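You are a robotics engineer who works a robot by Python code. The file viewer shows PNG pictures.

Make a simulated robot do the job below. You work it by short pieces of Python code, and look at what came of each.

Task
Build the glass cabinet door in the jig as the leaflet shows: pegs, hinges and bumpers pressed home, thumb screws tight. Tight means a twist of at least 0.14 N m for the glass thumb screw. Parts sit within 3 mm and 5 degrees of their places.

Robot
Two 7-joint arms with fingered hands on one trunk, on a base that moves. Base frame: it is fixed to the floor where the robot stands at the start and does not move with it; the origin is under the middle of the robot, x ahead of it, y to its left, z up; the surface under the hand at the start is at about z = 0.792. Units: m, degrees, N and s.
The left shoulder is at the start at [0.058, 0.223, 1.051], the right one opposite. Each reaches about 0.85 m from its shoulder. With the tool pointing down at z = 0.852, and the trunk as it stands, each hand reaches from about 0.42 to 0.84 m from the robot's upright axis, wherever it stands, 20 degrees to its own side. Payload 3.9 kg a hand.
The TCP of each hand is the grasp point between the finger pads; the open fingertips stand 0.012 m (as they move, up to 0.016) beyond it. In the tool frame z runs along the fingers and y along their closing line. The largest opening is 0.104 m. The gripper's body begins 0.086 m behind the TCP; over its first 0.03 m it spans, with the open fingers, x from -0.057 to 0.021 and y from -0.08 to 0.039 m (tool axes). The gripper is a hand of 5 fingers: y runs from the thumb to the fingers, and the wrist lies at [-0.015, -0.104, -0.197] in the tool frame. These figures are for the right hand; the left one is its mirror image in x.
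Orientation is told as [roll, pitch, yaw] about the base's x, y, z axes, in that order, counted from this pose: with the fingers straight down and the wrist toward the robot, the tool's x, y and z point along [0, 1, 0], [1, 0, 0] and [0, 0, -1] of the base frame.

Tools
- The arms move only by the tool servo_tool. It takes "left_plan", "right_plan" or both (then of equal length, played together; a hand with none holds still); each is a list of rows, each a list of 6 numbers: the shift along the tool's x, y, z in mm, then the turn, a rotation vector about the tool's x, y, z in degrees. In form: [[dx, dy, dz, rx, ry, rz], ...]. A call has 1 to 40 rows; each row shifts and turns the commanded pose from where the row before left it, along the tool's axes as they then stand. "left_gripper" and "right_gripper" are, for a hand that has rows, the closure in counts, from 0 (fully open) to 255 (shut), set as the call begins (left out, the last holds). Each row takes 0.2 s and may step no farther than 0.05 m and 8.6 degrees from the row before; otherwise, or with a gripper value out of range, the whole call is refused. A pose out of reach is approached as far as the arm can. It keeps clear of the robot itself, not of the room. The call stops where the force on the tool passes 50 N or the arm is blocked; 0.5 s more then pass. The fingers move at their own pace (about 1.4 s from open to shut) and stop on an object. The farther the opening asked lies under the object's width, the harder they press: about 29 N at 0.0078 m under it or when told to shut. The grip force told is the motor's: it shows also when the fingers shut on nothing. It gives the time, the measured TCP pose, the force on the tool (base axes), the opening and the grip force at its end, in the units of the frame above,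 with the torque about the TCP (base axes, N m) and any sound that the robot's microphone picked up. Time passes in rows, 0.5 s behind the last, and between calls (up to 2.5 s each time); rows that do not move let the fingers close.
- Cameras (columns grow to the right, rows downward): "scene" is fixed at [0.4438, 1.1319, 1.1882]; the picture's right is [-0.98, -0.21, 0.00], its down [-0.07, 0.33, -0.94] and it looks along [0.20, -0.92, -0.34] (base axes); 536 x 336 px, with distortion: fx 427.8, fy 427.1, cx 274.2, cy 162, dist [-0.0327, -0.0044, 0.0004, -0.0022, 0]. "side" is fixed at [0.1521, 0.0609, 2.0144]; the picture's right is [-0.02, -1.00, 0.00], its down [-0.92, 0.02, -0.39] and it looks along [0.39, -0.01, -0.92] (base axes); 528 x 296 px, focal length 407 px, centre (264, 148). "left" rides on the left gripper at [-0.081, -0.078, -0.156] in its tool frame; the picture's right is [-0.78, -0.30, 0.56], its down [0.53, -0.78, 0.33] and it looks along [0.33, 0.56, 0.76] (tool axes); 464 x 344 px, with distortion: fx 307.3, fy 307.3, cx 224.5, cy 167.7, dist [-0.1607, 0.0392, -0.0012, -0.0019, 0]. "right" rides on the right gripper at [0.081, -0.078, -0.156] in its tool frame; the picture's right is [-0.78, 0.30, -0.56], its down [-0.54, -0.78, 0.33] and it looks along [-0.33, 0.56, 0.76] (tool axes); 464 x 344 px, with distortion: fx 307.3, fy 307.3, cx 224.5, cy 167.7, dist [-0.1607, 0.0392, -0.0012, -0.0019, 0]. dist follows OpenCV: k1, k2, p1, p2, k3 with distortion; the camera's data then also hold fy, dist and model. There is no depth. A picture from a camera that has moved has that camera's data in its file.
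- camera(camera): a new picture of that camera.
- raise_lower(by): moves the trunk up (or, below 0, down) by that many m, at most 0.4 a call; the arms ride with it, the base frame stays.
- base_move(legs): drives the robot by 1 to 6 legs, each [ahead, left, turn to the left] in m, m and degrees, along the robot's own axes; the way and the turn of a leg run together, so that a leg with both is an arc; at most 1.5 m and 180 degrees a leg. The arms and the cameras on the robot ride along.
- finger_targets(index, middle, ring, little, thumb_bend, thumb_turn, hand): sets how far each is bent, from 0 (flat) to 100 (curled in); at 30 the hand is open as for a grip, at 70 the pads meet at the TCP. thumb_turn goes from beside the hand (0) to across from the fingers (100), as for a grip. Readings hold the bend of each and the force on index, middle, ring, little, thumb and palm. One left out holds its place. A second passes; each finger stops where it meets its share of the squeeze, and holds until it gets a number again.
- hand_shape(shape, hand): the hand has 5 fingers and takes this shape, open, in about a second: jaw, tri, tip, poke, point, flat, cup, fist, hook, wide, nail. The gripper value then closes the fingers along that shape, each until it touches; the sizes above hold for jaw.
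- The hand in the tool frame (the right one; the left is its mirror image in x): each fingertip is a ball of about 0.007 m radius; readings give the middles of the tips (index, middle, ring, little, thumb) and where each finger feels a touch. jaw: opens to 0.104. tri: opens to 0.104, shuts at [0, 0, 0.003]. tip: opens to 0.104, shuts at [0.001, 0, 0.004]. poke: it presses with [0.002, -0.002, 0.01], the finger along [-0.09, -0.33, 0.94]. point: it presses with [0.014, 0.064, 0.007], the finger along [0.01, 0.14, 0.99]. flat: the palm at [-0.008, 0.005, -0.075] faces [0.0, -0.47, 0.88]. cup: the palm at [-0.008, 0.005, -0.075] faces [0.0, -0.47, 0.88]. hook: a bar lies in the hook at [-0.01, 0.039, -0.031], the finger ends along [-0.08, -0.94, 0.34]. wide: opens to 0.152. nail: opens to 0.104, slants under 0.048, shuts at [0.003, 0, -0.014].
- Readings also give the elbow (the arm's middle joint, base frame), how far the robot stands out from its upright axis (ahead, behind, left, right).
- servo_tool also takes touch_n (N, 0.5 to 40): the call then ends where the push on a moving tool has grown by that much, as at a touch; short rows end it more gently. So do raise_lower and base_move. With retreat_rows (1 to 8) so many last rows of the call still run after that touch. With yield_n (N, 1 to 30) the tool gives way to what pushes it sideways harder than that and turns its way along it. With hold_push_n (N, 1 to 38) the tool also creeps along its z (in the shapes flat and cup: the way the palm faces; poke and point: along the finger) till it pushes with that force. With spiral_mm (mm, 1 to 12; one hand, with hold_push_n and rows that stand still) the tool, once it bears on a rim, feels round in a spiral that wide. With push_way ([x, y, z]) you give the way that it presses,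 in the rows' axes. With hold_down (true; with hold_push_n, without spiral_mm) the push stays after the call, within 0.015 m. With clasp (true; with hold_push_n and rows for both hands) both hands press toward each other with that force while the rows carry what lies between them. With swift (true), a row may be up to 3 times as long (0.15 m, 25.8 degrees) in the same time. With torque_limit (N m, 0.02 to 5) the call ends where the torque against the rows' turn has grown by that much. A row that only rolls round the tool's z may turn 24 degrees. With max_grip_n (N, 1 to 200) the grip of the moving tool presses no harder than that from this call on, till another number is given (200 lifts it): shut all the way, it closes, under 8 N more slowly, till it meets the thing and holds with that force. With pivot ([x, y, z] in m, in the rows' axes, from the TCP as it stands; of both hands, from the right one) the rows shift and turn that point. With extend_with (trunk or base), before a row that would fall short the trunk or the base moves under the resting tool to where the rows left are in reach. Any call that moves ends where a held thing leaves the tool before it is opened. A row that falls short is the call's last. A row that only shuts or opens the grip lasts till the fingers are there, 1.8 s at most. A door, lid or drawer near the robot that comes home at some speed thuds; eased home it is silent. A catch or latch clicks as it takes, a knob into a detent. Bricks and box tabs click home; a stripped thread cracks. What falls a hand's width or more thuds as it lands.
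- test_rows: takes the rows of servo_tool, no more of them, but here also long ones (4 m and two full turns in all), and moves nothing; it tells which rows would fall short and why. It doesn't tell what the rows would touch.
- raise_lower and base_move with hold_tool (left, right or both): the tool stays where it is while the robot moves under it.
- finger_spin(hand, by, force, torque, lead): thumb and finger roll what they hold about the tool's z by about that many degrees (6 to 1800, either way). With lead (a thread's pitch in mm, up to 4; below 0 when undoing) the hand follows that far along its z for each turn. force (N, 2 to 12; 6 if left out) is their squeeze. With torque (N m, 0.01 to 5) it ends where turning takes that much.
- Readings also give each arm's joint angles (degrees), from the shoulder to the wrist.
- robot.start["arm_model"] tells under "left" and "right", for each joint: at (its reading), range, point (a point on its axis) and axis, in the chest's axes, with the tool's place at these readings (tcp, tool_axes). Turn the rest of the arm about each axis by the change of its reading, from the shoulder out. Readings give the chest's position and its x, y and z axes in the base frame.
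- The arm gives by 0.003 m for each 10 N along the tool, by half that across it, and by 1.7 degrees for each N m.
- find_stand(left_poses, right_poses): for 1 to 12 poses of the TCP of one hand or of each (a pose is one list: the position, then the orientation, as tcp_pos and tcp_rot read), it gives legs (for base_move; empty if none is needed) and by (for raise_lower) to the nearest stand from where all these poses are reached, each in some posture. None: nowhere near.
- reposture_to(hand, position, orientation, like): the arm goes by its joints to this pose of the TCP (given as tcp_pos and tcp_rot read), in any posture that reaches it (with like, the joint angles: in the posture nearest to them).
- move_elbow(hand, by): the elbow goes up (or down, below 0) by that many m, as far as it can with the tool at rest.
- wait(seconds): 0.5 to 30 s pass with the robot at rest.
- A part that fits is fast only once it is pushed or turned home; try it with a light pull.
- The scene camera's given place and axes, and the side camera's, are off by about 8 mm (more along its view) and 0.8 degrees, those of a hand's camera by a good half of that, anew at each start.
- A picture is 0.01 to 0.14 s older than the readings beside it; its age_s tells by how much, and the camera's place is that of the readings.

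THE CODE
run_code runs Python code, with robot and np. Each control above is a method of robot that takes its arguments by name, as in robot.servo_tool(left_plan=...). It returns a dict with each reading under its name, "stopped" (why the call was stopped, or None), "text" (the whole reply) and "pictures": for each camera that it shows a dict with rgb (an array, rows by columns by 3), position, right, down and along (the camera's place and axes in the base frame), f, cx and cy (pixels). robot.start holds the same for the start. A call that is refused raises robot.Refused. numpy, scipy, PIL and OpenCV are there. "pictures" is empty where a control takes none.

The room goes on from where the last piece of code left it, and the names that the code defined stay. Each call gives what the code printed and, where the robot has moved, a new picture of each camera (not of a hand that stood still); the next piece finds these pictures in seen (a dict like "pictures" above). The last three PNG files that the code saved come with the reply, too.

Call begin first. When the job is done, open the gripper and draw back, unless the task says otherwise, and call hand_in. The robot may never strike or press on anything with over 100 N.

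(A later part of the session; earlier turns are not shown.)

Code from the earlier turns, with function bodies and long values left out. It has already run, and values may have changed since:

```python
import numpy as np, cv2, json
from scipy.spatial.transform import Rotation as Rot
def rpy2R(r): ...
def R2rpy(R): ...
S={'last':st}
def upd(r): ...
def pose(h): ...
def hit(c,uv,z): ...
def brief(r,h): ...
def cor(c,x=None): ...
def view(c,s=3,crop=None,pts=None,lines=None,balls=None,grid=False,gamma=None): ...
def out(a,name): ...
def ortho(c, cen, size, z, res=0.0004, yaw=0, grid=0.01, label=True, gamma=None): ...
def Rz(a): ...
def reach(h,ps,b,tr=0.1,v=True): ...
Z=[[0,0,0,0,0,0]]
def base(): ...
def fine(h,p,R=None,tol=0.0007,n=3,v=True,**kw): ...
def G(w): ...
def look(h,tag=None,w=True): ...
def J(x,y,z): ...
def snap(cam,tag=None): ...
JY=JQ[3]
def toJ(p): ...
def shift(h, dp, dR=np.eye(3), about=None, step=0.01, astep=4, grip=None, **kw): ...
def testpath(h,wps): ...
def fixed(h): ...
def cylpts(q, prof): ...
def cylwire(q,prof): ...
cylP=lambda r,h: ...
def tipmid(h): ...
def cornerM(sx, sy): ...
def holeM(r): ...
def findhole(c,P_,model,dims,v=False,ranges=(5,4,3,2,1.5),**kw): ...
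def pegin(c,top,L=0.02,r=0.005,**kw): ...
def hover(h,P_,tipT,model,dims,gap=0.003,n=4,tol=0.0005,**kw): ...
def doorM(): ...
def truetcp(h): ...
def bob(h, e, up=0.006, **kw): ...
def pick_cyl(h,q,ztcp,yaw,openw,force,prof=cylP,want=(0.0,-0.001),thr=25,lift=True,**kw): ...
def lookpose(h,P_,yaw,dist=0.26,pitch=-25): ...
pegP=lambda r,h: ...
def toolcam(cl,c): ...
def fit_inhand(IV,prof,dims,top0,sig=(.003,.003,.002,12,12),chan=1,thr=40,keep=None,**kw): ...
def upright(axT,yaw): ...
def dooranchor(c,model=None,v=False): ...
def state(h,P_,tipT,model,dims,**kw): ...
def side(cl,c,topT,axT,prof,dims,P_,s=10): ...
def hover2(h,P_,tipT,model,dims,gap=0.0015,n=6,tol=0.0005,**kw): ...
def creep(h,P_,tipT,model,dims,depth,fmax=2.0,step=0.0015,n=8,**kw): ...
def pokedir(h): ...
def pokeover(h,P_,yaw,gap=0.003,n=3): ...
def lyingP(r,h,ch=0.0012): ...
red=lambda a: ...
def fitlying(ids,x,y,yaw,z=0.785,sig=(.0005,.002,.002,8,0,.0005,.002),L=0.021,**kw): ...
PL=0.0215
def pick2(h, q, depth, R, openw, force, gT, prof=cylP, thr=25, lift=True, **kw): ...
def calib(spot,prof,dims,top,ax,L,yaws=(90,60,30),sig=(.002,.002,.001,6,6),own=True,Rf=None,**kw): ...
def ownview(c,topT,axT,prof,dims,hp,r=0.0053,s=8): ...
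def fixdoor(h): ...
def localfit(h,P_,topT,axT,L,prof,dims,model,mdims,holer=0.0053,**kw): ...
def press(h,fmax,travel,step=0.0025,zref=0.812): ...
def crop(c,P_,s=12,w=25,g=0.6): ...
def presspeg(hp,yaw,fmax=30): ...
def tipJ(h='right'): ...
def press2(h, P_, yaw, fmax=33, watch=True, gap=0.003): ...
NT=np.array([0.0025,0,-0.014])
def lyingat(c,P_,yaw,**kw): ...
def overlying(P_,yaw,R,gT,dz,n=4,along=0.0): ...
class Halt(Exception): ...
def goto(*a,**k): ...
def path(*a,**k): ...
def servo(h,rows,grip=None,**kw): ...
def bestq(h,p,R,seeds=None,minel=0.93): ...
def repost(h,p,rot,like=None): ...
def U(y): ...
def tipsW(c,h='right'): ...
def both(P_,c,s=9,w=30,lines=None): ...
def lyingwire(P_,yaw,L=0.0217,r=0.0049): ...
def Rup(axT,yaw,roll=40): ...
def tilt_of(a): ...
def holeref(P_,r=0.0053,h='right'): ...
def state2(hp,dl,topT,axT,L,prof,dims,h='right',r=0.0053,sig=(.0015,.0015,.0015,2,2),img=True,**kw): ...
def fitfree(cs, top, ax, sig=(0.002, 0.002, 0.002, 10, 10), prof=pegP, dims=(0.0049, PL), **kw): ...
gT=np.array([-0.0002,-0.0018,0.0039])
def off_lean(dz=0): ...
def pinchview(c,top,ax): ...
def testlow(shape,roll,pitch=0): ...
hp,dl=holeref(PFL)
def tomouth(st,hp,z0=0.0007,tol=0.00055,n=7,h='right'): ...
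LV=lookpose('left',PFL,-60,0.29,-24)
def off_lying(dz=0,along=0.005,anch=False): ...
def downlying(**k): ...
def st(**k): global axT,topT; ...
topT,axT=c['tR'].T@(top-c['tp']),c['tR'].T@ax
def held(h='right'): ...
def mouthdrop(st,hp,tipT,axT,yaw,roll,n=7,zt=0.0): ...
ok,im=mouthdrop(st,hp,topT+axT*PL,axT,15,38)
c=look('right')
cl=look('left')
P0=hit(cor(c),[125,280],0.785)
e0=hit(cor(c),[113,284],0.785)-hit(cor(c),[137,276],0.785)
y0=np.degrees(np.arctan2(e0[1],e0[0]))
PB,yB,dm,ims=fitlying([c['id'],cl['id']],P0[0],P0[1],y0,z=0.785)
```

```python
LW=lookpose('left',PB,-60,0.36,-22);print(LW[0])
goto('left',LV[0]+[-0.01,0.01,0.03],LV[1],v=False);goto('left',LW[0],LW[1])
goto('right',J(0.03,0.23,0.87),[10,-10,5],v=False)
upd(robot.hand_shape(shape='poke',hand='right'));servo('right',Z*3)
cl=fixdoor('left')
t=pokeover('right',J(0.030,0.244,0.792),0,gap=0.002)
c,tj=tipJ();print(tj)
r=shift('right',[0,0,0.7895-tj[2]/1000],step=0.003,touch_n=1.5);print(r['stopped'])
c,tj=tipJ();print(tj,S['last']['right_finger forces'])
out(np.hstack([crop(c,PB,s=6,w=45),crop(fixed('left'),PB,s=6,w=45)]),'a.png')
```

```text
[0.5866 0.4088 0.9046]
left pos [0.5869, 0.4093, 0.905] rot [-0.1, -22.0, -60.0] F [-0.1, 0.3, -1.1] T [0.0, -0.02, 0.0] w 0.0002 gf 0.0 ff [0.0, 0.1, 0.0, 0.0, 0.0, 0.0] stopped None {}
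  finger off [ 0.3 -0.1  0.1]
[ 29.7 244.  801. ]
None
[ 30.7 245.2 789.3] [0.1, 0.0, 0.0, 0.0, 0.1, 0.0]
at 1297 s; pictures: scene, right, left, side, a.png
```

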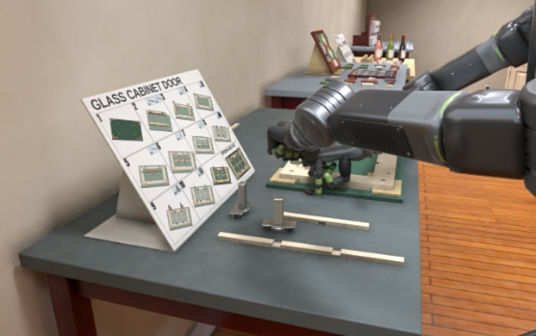

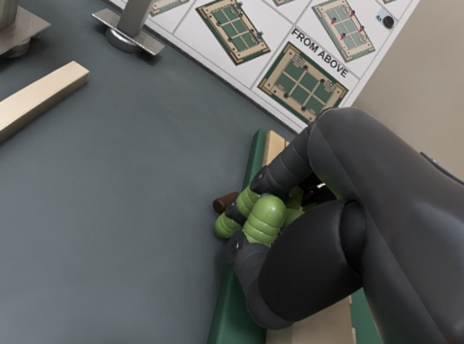

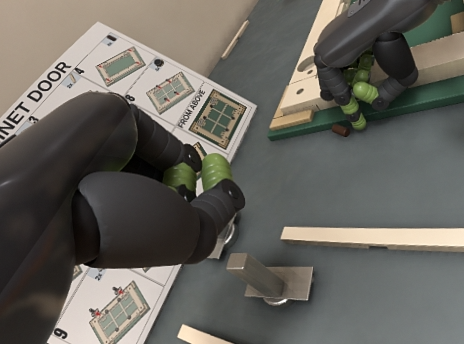

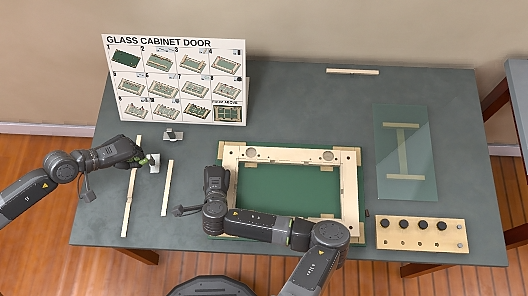

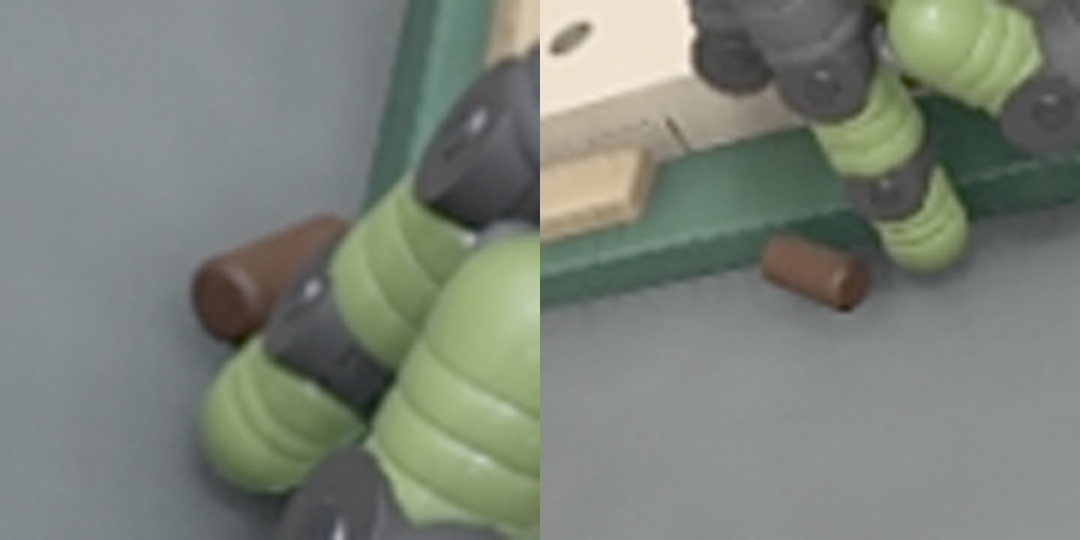

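```python
ims=[]
r=shift('right',Rz(JY)@[0,-0.0012,-0.0008],step=0.001)
for d in([0.008,0,0],[0.006,0.001,0],[0.005,0.002,0]):
    r=shift('right',Rz(JY)@d,step=0.001,touch_n=2)
    c,tj=tipJ();print(tj,r['stopped'],S['last']['right_finger forces']);ims.append(np.vstack([crop(c,PB,s=5,w=45),crop(fixed('left'),PB,s=5,w=45)]))
    if r['stopped']: break
out(np.hstack(ims),'a.png')
```

```text
[ 36.9 241.6 788.1] None [0.6, 0.1, 0.1, 0.1, 0.0, 0.0]
[ 43.4 243.2 788.9] None [0.0, 0.0, 0.0, 0.1, 0.0, 0.1]
[ 47.8 245.  787.4] None [0.1, 0.0, 0.1, 0.1, 0.0, 0.0]
at 1305 s; pictures: scene, right, side, a.png
```

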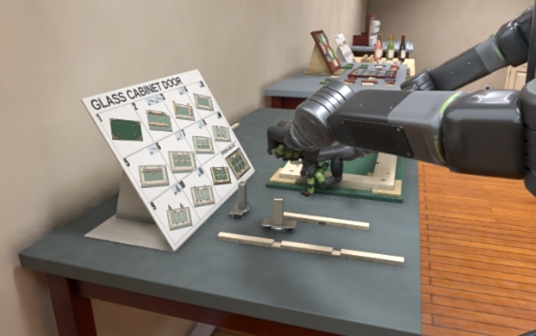

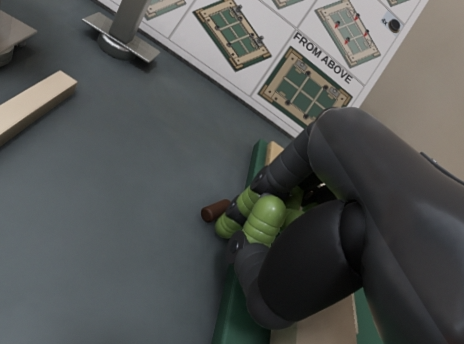

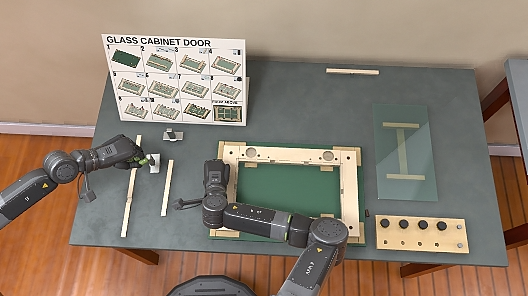

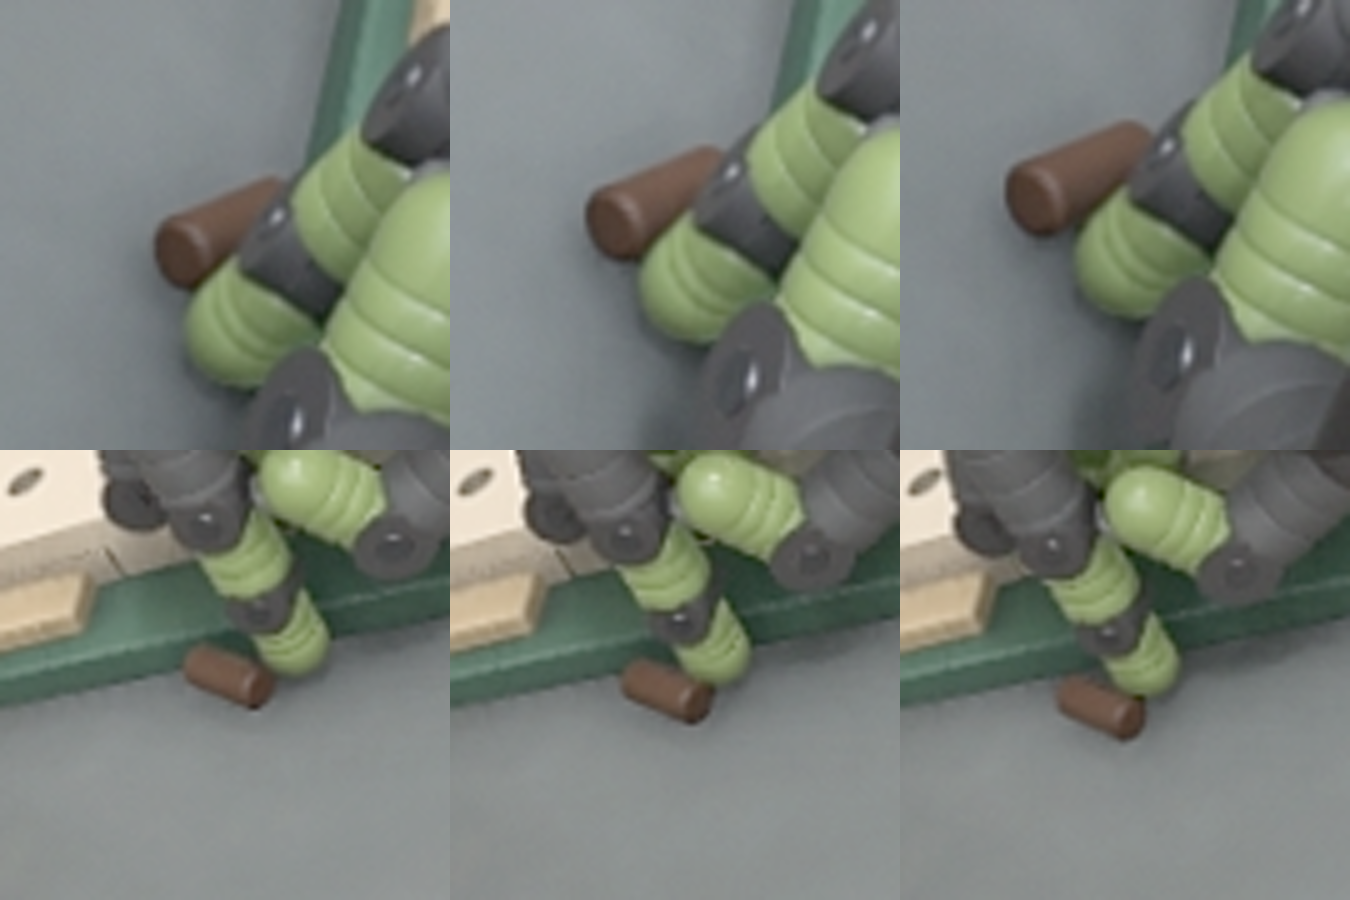

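```python
r=shift('right',Rz(JY)@[0.018,0.026,0.0007],step=0.0015,touch_n=2);print(r['stopped'])
shift('right',Rz(JY)@[-0.004,-0.005,0.003],step=0.003);shift('right',[0,0,0.04],step=0.015)
goto('right',J(0.05,0.19,0.86),[0,0,30],v=False)
upd(robot.hand_shape(shape='tip',hand='right'));servo('right',Z*7,G(0.019))
c=look('right');dooranchor(c);cl=look('left');dooranchor(cl)
out(np.hstack([view(c,2,grid=20),view(cl,2,grid=20)]),'a.png')
```

```text
None
at 1319 s; pictures: scene, right, side, a.png
```

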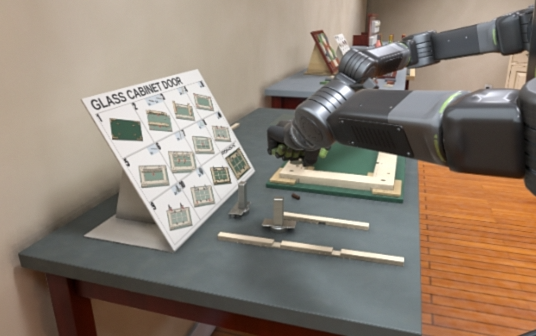

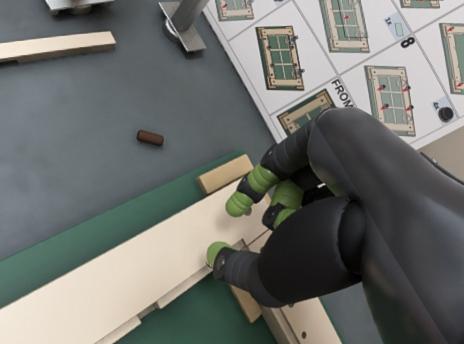

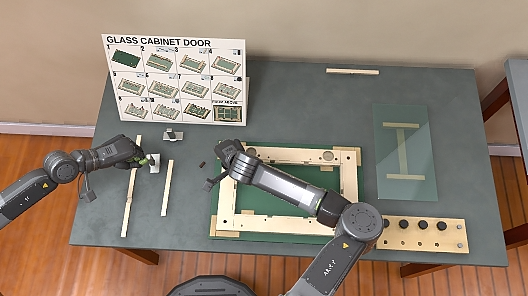

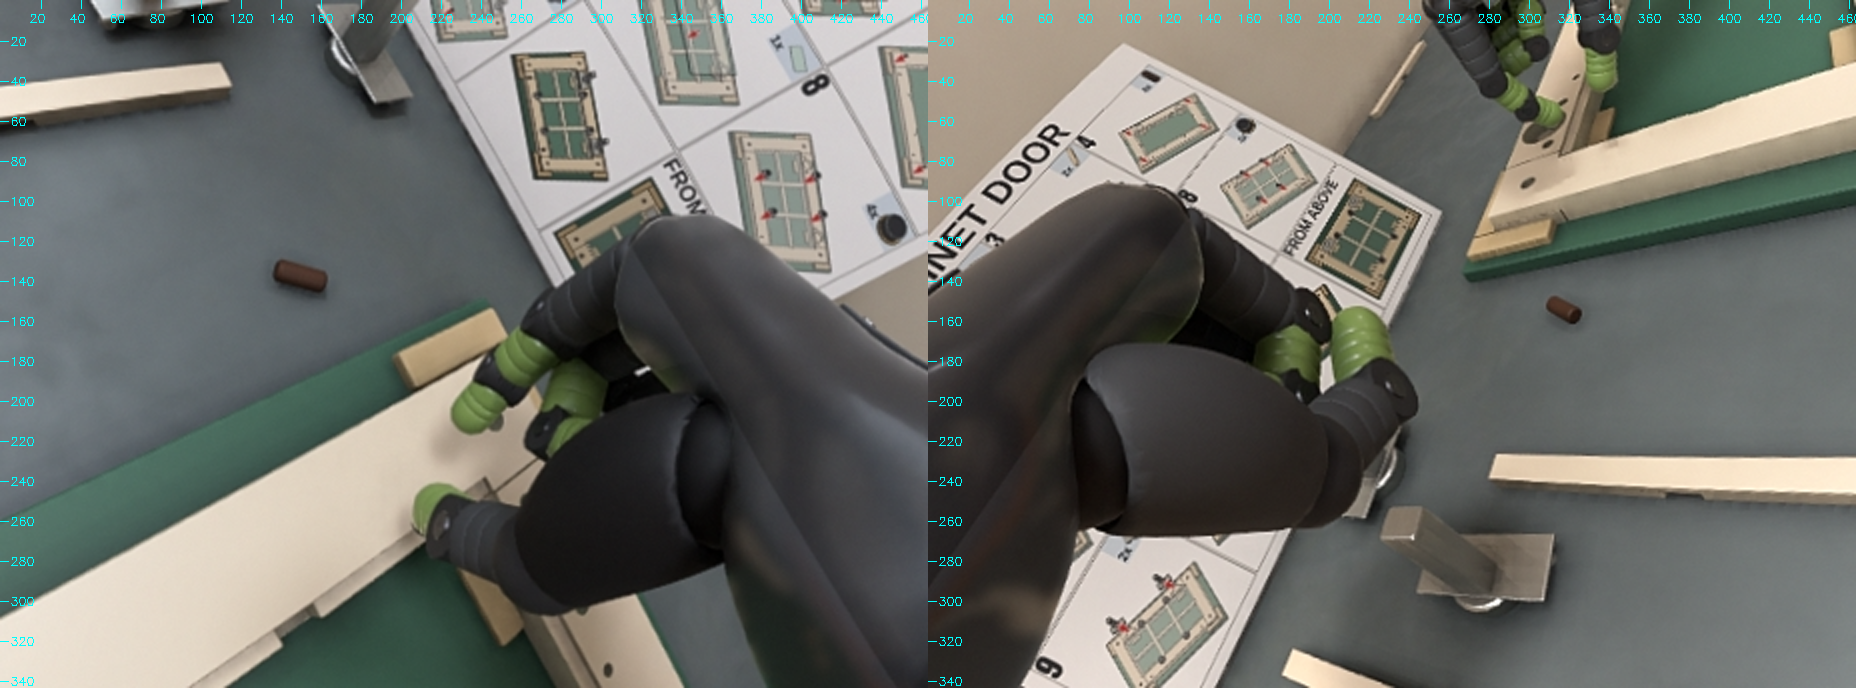

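```python
P0=hit(cor(c),[150,138],0.785);e0=hit(cor(c),[138,134],0.785)-hit(cor(c),[162,141],0.785);y0=np.degrees(np.arctan2(e0[1],e0[0]))
PB,yB,dm,ims=fitlying([c['id'],cl['id']],P0[0],P0[1],y0,z=0.785);print(PB,yB,dm,toJ(PB))
print(reach('right',[[0.525,0.0,0.80,r_,0,y_] for r_,y_ in((0,55),(-56,55),(34,30),(0,30))],list(base()),v=False))
goto('left',LW[0]+[-0.02,0.08,0.06],LW[1],v=False)
upd(robot.hand_shape(shape='nail',hand='right'));servo('right',Z*7,G(0.020))
R=rpy2R([0,0,yB-90])
goto('right',PB+[0,0,0.055]-R@NT,R,v=False)
fine('right',PB+[0,0,0.018]-R@NT,R,tol=0.0015,touch_n=2)
c,im=overlying(PB,yB,R,NT,0.0065)
out(np.hstack([im,crop(c,PB,s=5,w=50)]),'a.png');print(S['last']['right_joint angles'])
```

```text
cyl [-0.0001 -0.0001  0.0001 -0.6677  0.      0.0046  0.0209] [46, 31]
[0.6125 0.2523 0.7851] 141.49120179322497 [0.0046 0.0209] [0.0751 0.276  0.7851]
[45. 22. 55. 36.]
right pos [0.6129, 0.2493, 0.787] rot [-0.2, -0.2, 51.3] F [-0.4, 0.3, -0.4] T [-0.02, -0.01, -0.01] w 0.0206 gf 0.0 ff [0.0, 0.1, 0.1, 0.1, 0.0, 0.1] stopped None {}
  off [ 0.7 -0.1 -9.8] peg [0.6125 0.2512 0.7851] 139.8
  off [ 1.  -0.2 -1. ] peg [0.6142 0.2529 0.7851] 146.8
  off [ 0.1 -0.1  0.2] peg [0.614  0.253  0.7851] 146.0
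[72.2, 27.3, -90.5, 80.1, 69.9, -40.3, 5.3]
at 1334 s; pictures: scene, right, left, side, a.png
```

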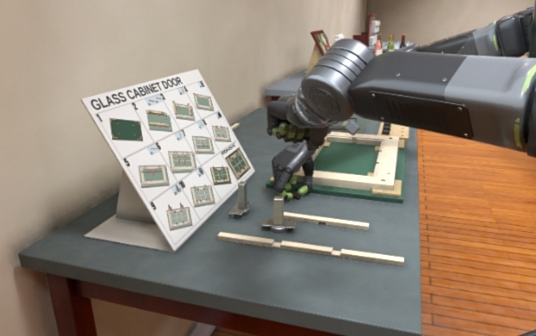

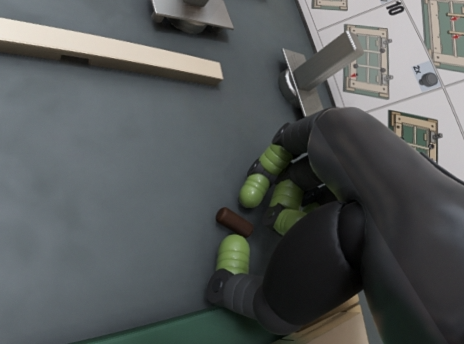

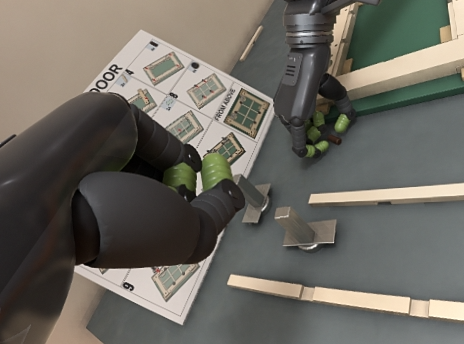

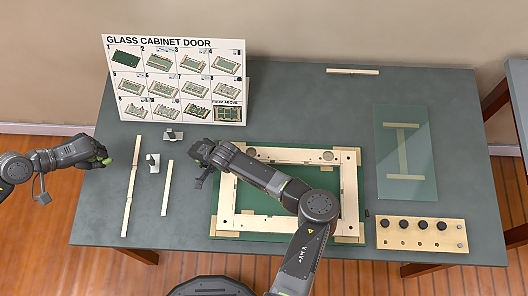

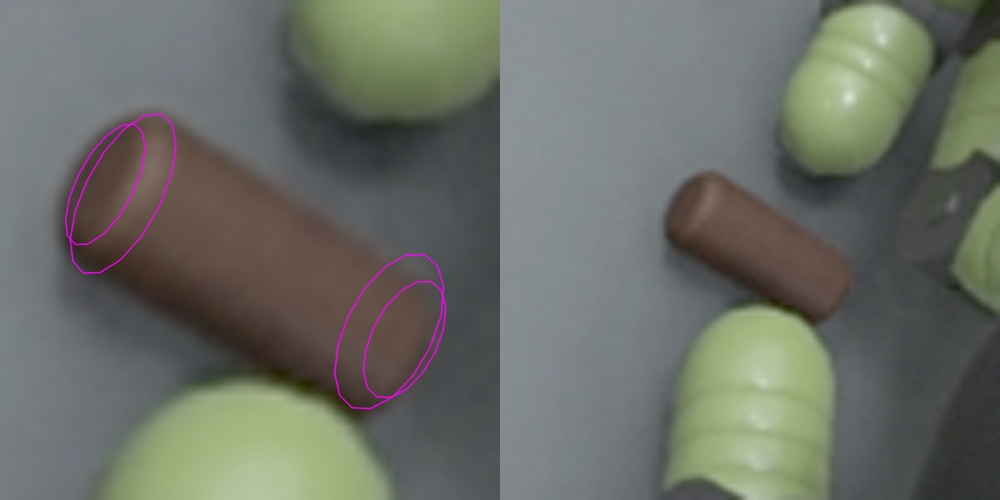

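```python
def nailcarry(wps,ztab):
    t=testpath('right',wps)
    if not t.startswith('every row is in reach'): raise Halt(t[:300])
    r=servo('right',Z*6,hold_push_n=3);print(r['right_force'],r['right_finger forces'])
    r=servo('right',Z*6,255,hold_push_n=3,max_grip_n=5);print(r['right_force'],r['right_finger forces'],r['right_width'])
    r=servo('right',[[0,0,-4,0,0,0]]*3);print(r['right_finger forces'],r.get('right_touch'))
    if r['stopped'] or not held(): raise Halt('no hold')
    path('right',wps,step=0.02,astep=6,v=False)
    if not held(): raise Halt('lost')
    z=pose('right')[0][2];r=shift('right',[0,0,ztab-0.009-z],step=0.0015,touch_n=1.2);brief(r,'right')
    if pose('right')[0][2]>ztab-0.003: raise Halt('not down')
    servo('right',Z*3,G(0.018));shift('right',[0,0,0.03],step=0.006)
Rl=rpy2R([0,0,62]);PS=np.array([0.525,0.0,0.797])
nailcarry([(np.array([0.612,0.25,0.83]),pose('right')[1]),(np.array([0.55,0.07,0.83]),Rl),(np.array([PS[0],PS[1],0.80]),Rl),(np.array([PS[0],PS[1],0.791]),Rl)],0.792)
c=look('right');out(view(c,2),'a.png')
```

```text
[-1.5, 3.3, 3.0] [0.1, 0.0, 0.0, 0.0, 4.4, 0.0]
[0.2, -1.5, 2.9] [4.2, 0.0, 0.0, 0.0, 5.9, 0.0] 0.0061
[3.0, 0.0, 0.0, 0.1, 3.4, 0.0] [[-0.0005, 0.0022, -0.0092], None, None, None, [0.0016, -0.0067, -0.0122]]
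right pos [0.5269, -0.0005, 0.7883] rot [0.1, -0.1, 62.1] F [-1.3, -0.6, 0.5] T [0.0, 0.0, 0.06] w 0.0039 gf 5.0 ff [4.8, 0.1, 0.0, 0.0, 5.3, 0.1] stopped stopped in row 4 (right hand): the force on the tool changed by as much as was asked; the commanded pose now lies on the row's line, as far along as the tool got {}
at 1350 s; pictures: scene, right, side, a.png
```

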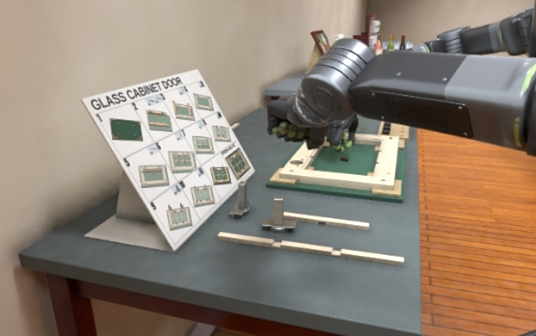

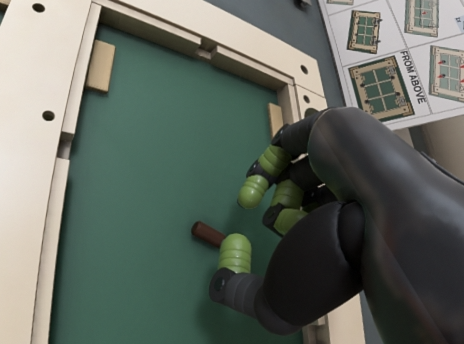

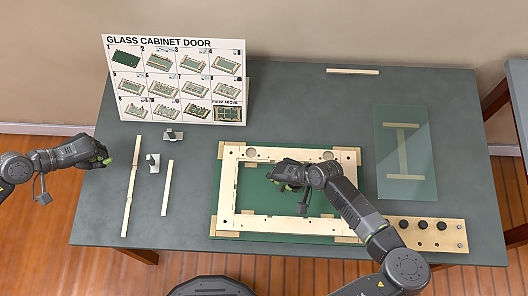

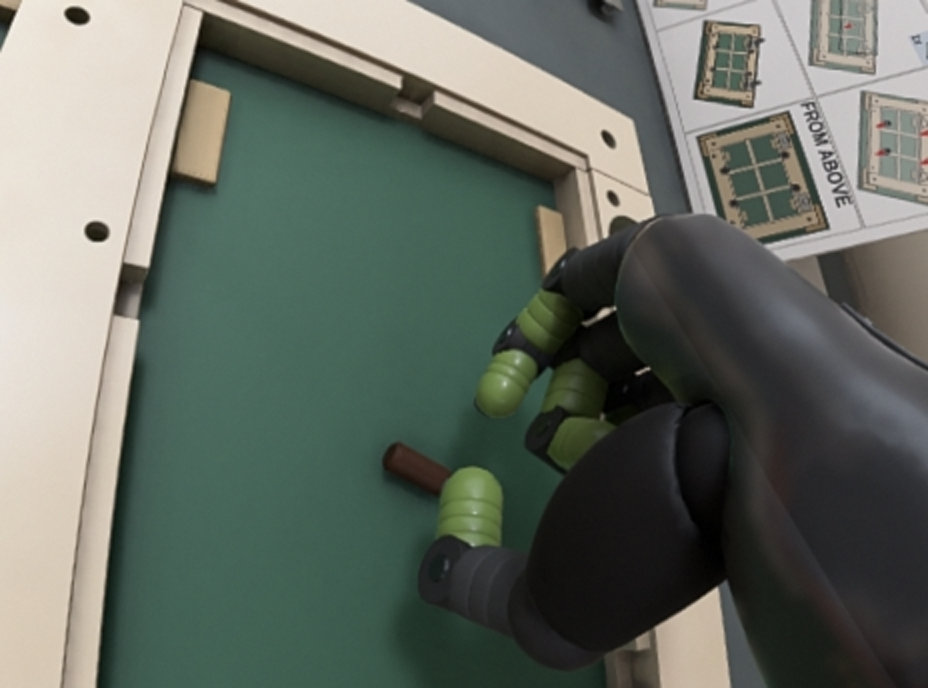

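```python
def measure_in(P0,y0,yaws=(60,25)):
    ids=[]
    for yw in yaws:
        p,R=lookpose('right',P0,yw,0.23,0);p[2]=max(p[2],0.85);goto('right',p,R,v=False)
        c=look('right');dooranchor(c);ids.append(c['id'])
    PB,yB,dm,ims=fitlying(ids,P0[0],P0[1],y0,z=0.7968);print(PB,yB,dm,toJ(PB));return PB,yB,ims
shift('right',[0,0,0.025],step=0.015)
upd(robot.hand_shape(shape='tip',hand='right'));servo('right',Z*7,G(0.019))
PB,yB,ims=measure_in(PS,152)
LS=lookpose('left',PB,-78,0.29,-24);print(LS[0])
psi=yB-90;Rg=rpy2R([-55,0,psi]);g=PB+U(yB)*0.0045
path('right',[(g+[0,0,0.06]-R@gT,R) for R in(rpy2R([-15,0,45]),Rg)]+[(g+[0,0,0.025]-Rg@gT,Rg)],astep=5,step=0.015)
goto('left',LS[0]+[0,0.08,0.06],LS[1],v=False);goto('left',LS[0],LS[1]);cl=fixdoor('left')
c,e,top=off_lying(0.005,0.0045,True);print(c['position'],S['last']['right_joint angles'],S['last']['right_elbow'])
out(np.hstack(ims),'a.png');out(np.hstack([view(c,2),view(cl,2)]),'b.png')
```

```text
cyl [ 0.0001  0.0017  0.0013 -1.8814  0.      0.0044  0.0205] [54, 53]
[ 0.5231 -0.001   0.7967] 153.88144911647714 [0.0044 0.0205] [0.0037 0.0171 0.7967]
[0.587  0.1245 0.8693]
right pos [0.5157, 0.0022, 0.8251] rot [-55.0, 0.2, 63.6] F [0.8, 0.5, 0.8] T [-0.01, 0.0, 0.01] w 0.0178 gf 0.1 ff [0.1, 0.0, 0.1, 0.0, 0.1, 0.0] stopped None {}
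  !! off by 5.0 mm 0.3 deg {}
left pos [0.588, 0.1264, 0.8699] rot [0.0, -24.0, -77.8] F [-0.5, 0.6, 0.5] T [0.02, -0.06, 0.01] w 0.0002 gf 0.0 ff [0.0, 0.0, 0.1, 0.0, 0.0, 0.0] stopped None {}
  off [  0.5   2.  -21.1] peg d [ 0.1  0.1 -0.9] [0.29, -0.33, -0.05] [0.0, 0.0, 0.0, 0.1, 0.1, 0.0] 0.0178
[0.3267 0.01   0.8471] [49.8, 74.2, -86.8, 126.1, -18.2, -38.8, 25.9] [0.179, -0.246, 1.0795]
at 1368 s; pictures: scene, right, left, side, a.png, b.png
```

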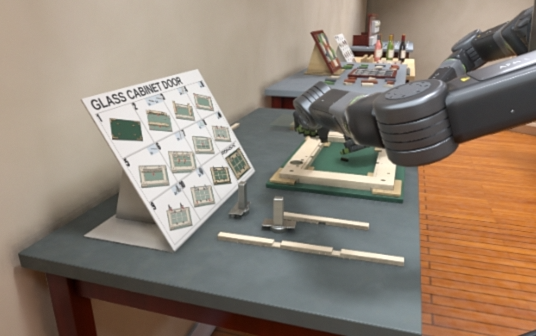

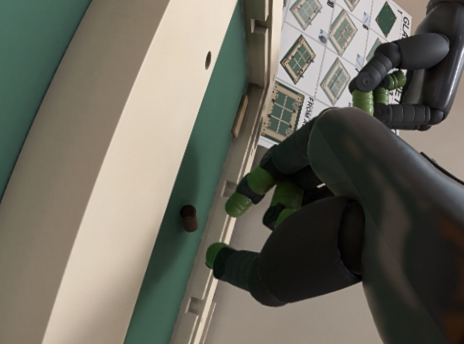

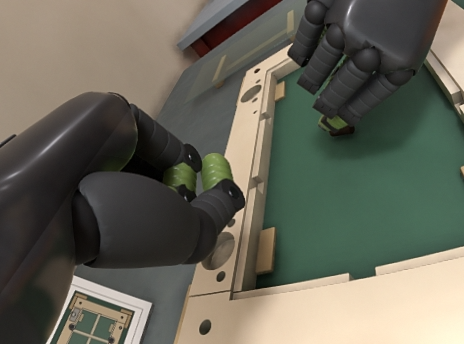

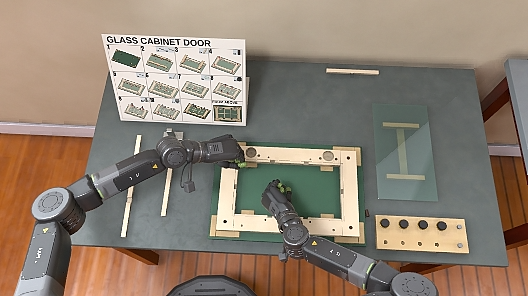

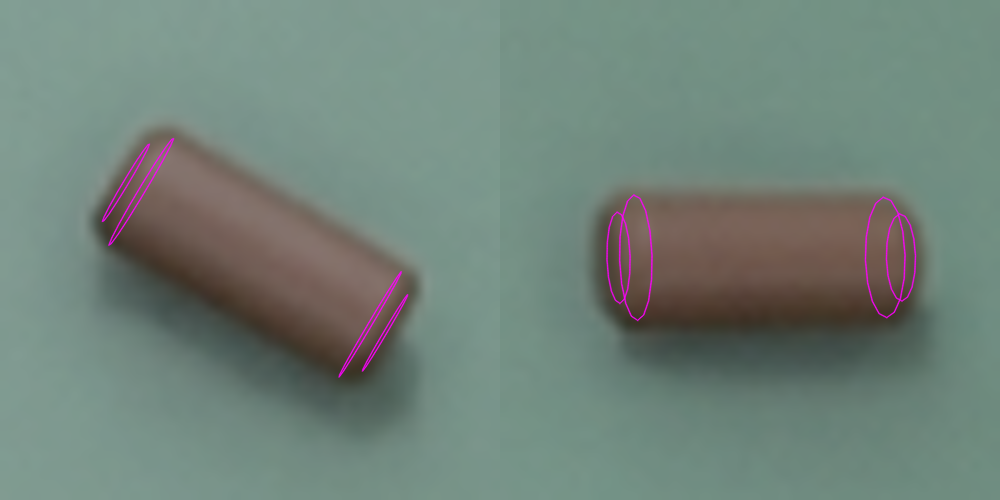

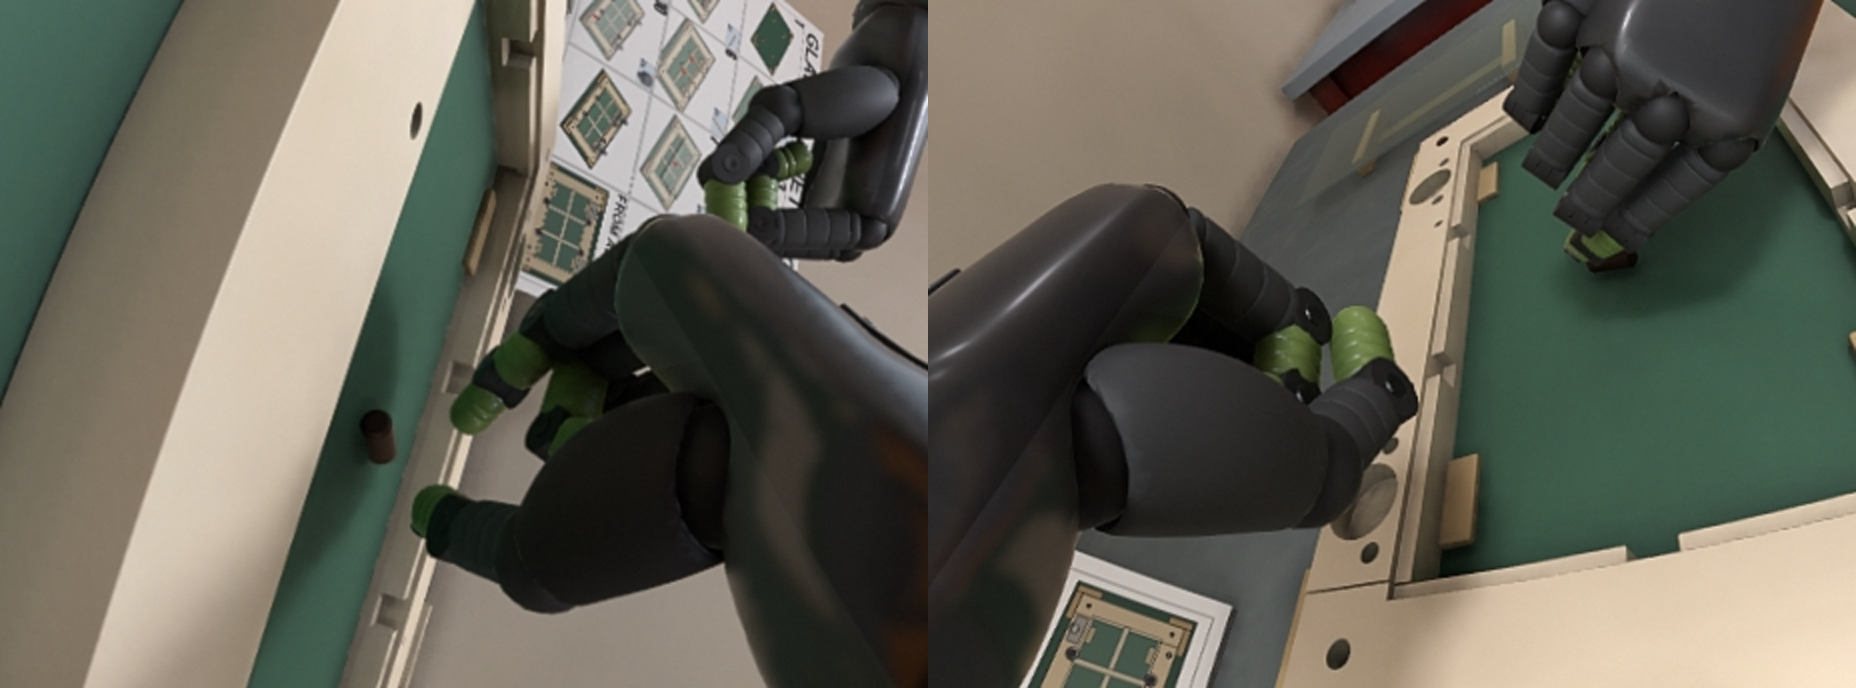

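```python
Rg=rpy2R([-50,0,psi])
goto('right',g+[0,0,0.018]-Rg@gT,Rg,step=0.005,astep=2,v=False)
def off_anch(dz=0):
    c=look('right');dooranchor(c);e=g+[0,0,dz]-(c['tp']+c['tR']@gT);L=S['last']
    print('  off',(e*1000).round(1),L['right_mean force'],L['right_finger forces'],L['right_width']);return c,e
def downanch():
    for i in range(3):
        c,e=off_anch(0.005)
        if i>0 and np.abs(e[:2]).max()<0.001 and abs(e[2])<0.001 or i==2: break
        r=bob('right',e*(1 if i==0 else 0.7),up=0.004,**({'touch_n':2} if i==0 else {}))
        if r['stopped']: raise Halt(r['stopped'])
    for i in range(8):
        shift('right',[0,0,-0.0008],step=0.0004);c,e=off_anch(0)
        if max(S['last']['right_finger forces'])>0.3 or S['last']['right_mean force'][2]>1 or e[2]>-0.0008: break
    return c,e
c,e=downanch()
out(both(g,c,s=8,w=40,lines=lyingwire(PB,yB)),'a.png')
```

```text
off [  0.7  -2.2 -13.3] [0.29, -0.17, 0.21] [0.0, 0.1, 0.0, 0.0, 0.1, 0.0] 0.0178
  off [-0.5 -1.1  0.8] [-0.18, -0.12, 0.02] [0.1, 0.0, 0.0, 0.0, 0.0, 0.1] 0.0178
  off [1.1 0.9 0.8] [0.34, 0.05, 0.05] [0.0, 0.1, 0.1, 0.0, 0.1, 0.1] 0.0178
  off [ 0.2 -0.3 -3.5] [-0.19, -0.06, 0.17] [0.1, 0.0, 0.0, 0.0, 0.0, 0.0] 0.0178
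  off [ 0.2 -0.1 -3.5] [-0.05, -0.31, -0.11] [0.1, 0.0, 0.0, 0.0, 0.0, 0.1] 0.0178
  off [ 0.4  0.9 -3.3] [0.41, 0.29, 0.54] [0.1, 0.0, 0.1, 0.1, 0.4, 0.0] 0.0178
at 1377 s; pictures: scene, right, side, a.png
```

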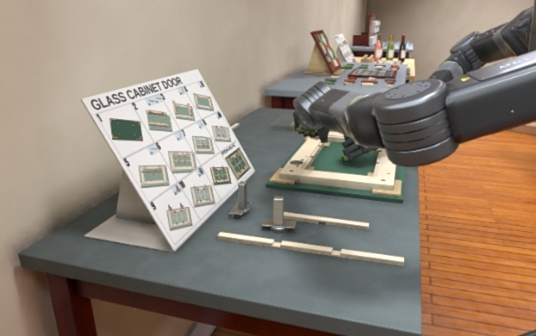

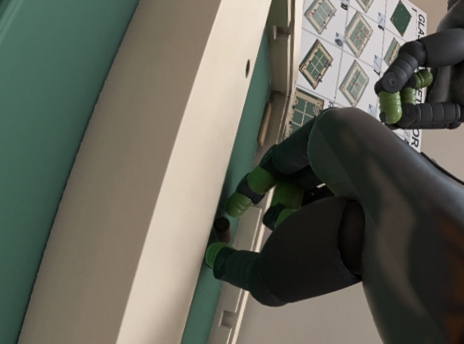

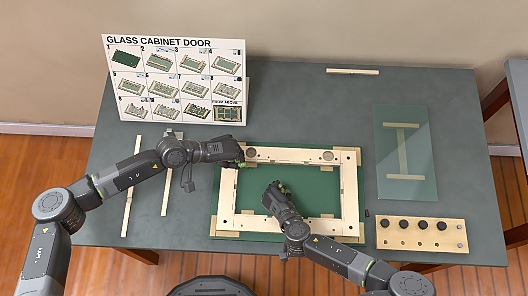

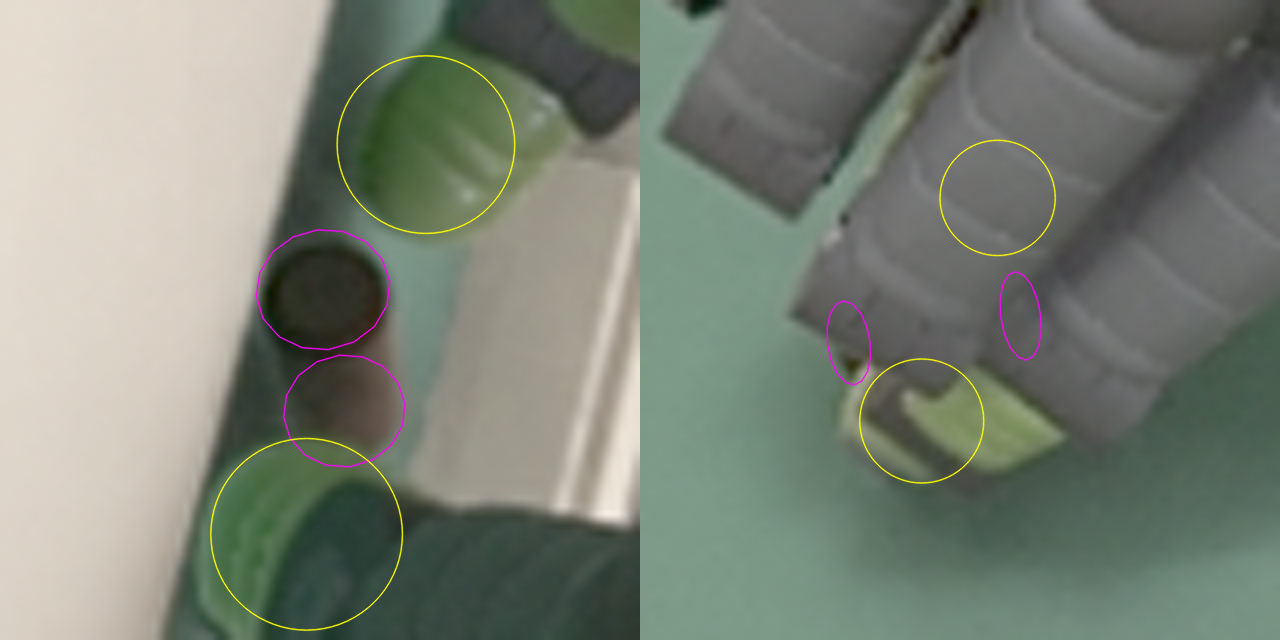

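```python
def standup(c,PB,yB,yaw1=25,z0=0.792):
    u=U(yB);R0=c['tR'];topT=R0.T@(PB+u*PL/2-c['tp']);axT=R0.T@-u;topT=topT+axT*0.0015;topT[1]=-0.001
    tipT=topT+axT*PL;ro=R2rpy(R0);foot=PB-u*PL/2;wps=[]
    for f in(0,0.25,0.5,0.75,1):
        R=Rup(axT,yaw1,ro[0]+90) if f==1 else rpy2R([ro[0]+90*f,0,ro[2]+(yaw1-ro[2])*f])
        wps.append((np.r_[foot[:2],z0+0.0049*np.cos(np.pi/2*f)+0.004]-R@tipT,R))
    t=testpath('right',wps)
    if not t.startswith('every row is in reach'): raise Halt(t[:300])
    r=servo('right',Z*5,255,max_grip_n=3);print(r['right_finger forces'],r['right_width'])
    r=path('right',wps,step=0.004,astep=6,v=False,max_grip_n=2);print(r['right_finger forces'],r['right_width'],r['time'])
    log=[]
    for i in range(3):
        if not held(): return None,log
        c=snap('right');dooranchor(c);cl=fixed('left');dooranchor(cl)
        top,ax,ims=fitfree([c,cl],c['tp']+c['tR']@topT,c['tR']@axT,sig=(.002,.002,.002,4,4),pv=1e-6,thr=14,v=False);log.append(np.hstack(ims))
        topT,axT=c['tR'].T@(top-c['tp']),c['tR'].T@ax;tip=top+ax*PL;tilt=np.degrees(np.arccos(-ax[2]))
        print('  foot over plate %.1f mm tilt %.1f'%((tip[2]-z0)*1000,tilt),S['last']['right_force'],S['last']['right_finger forces'])
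        if tip[2]-z0<0.0011 and tilt<6 or i==2: break
        v=np.cross(ax,[0,0,-1.]);dR=Rot.from_rotvec(v).as_matrix() if tilt>3.5 else np.eye(3)
        shift('right',[0,0,z0+0.0004-tip[2]],dR=dR,about=tip,step=0.002,astep=3)
    r=servo('right',Z*3,G(0.024));print(r['time'])
    return top,log
shift('right',[0,0,-0.0006],step=0.0006);c,e=off_anch(0);print(S['last']['time'])
top,log=standup(c,PB,yB)
c=look('right');cl=fixed('left')
if log: out(np.vstack(log),'a.png')
out(np.hstack([crop(c,PB,s=6,w=45),crop(cl,PB,s=6,w=45)]),'b.png')
```

```text
off [ 0.3  0.6 -2.3] [0.01, 0.01, 2.08] [1.3, 0.1, 0.0, 0.1, 0.7, 0.1] 0.0191
1378.2
[5.6, 0.0, 0.0, 0.0, 2.7, 0.0] 0.0027
[2.3, 0.2, 0.0, 0.0, 2.0, 0.0] 0.0054 1384.6
  foot over plate 6.0 mm tilt 1.9 [0.3, -0.6, 0.5] [2.3, 0.2, 0.0, 0.0, 2.0, 0.0]
  foot over plate 0.7 mm tilt 2.9 [-0.3, 0.6, -0.5] [2.2, 0.0, 0.1, 0.0, 2.1, 0.1]
1387.5
at 1388 s; pictures: scene, right, side, a.png, b.png
```

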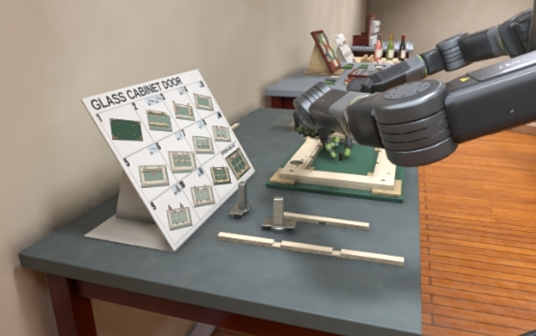

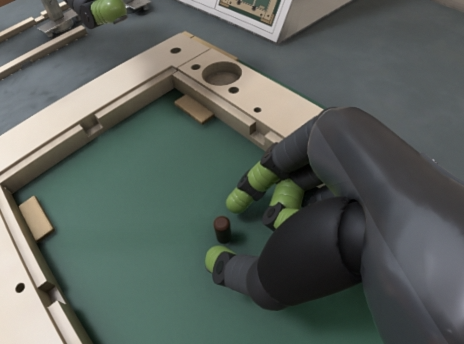

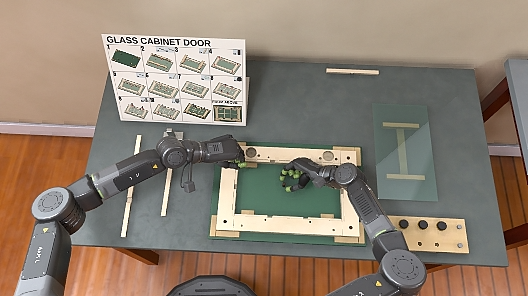

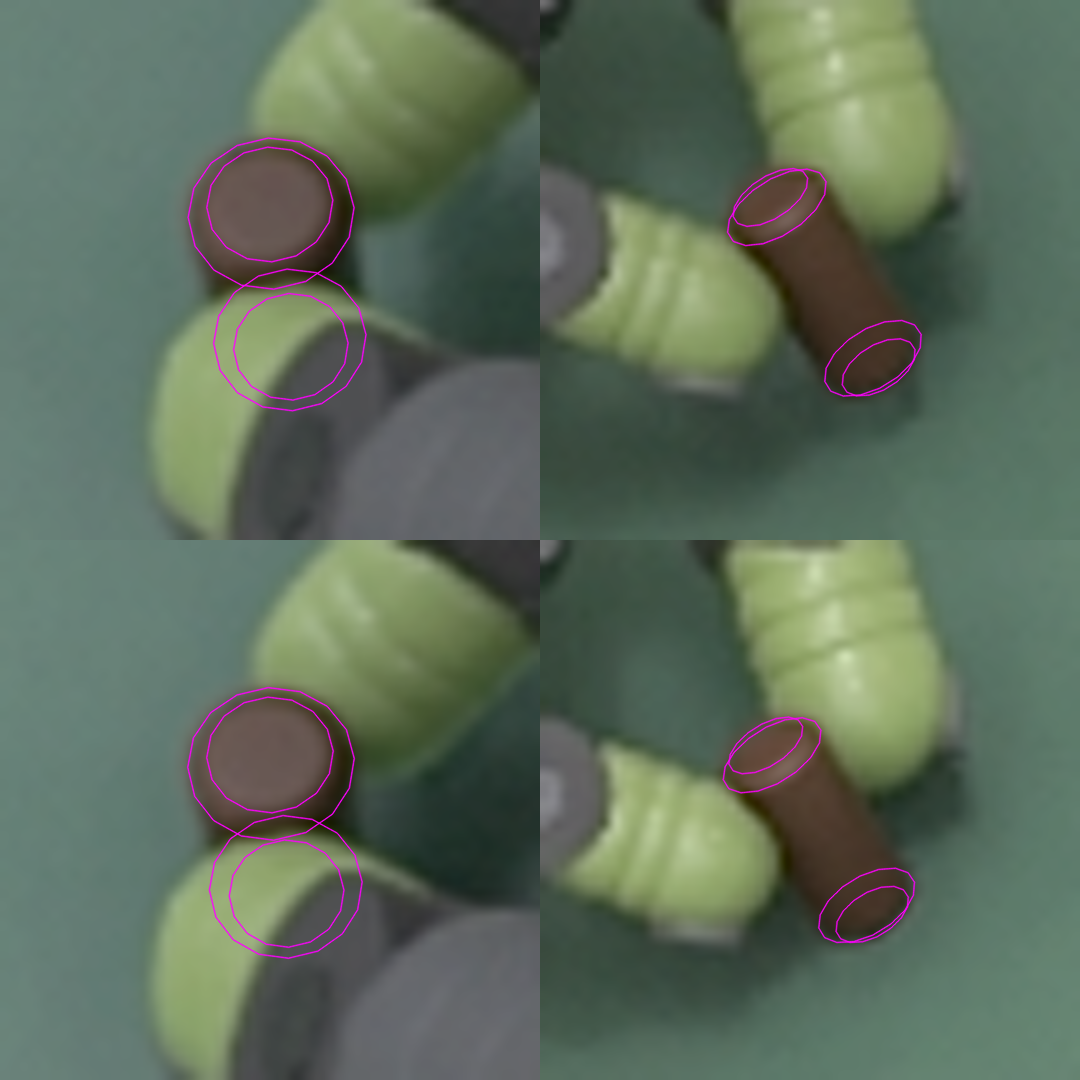

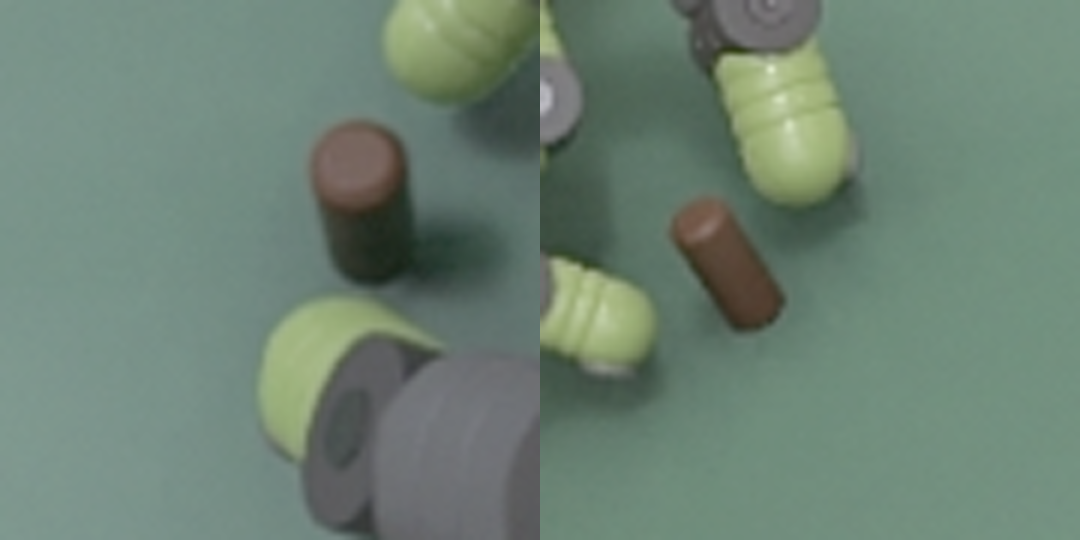

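```python
def fitstand(cs,top,free_z=False):
    t,a,ims=fitfree(cs,top,[0,0,-1.],sig=(.002,.002,1e-5 if not free_z else .001,0,0),pv=1e-6 if len(cs)==1 else 0.0002,thr=12,v=False);return t,ims
gV=np.array([0.0,-0.001,0.004])
def aroundstand(top,yaw=30,depth=0.005):
    R=rpy2R([0,0,yaw]);g=top-[0,0,depth]
    goto('right',g+[0,0,0.03]-R@gV,R,v=False,astep=6,grip=G(0.022))
    fine('right',g+[0,0,0.018]-R@gV,R,v=False,tol=0.0015)
    for i in range(7):
        c=look('right');dooranchor(c);t,ims=fitstand([c],top);e=t-[0,0,depth]-(c['tp']+c['tR']@gV);eT=c['tR'].T@e
        print('  off (tool)',(eT*1000).round(1),'peg d',((t-top)*1000).round(1))
        if i>0 and abs(eT[0])<0.0004+0.00005*i and abs(eT[1])<0.001 and abs(eT[2])<0.001 or i==6: break
        bob('right',e*(1 if i==0 else 0.7),up=0.004)
    return c,t
dooranchor(c);dooranchor(cl);top,ims=fitstand([c,cl],top*[1,1,0]+[0,0,0.792+PL],True);print(top)
shift('right',[0,0,0.03],step=0.005)
c,t=aroundstand(top)
out(np.hstack([pinchview(c,t,np.array([0,0,-1.]))[:720],both(t,c,s=9,w=40)[:,720:]]),'a.png')
```

```text
[ 0.5333 -0.0045  0.8137]
  off (tool) [-0.9 -0.6 18.2] peg d [0.6 0.4 0. ]
  off (tool) [0.6 0.6 0.1] peg d [ 0.5 -0.   0. ]
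  off (tool) [ 0.1 -0.3  0.9] peg d [0.7 0.3 0. ]
at 1399 s; pictures: scene, right, side, a.png
```

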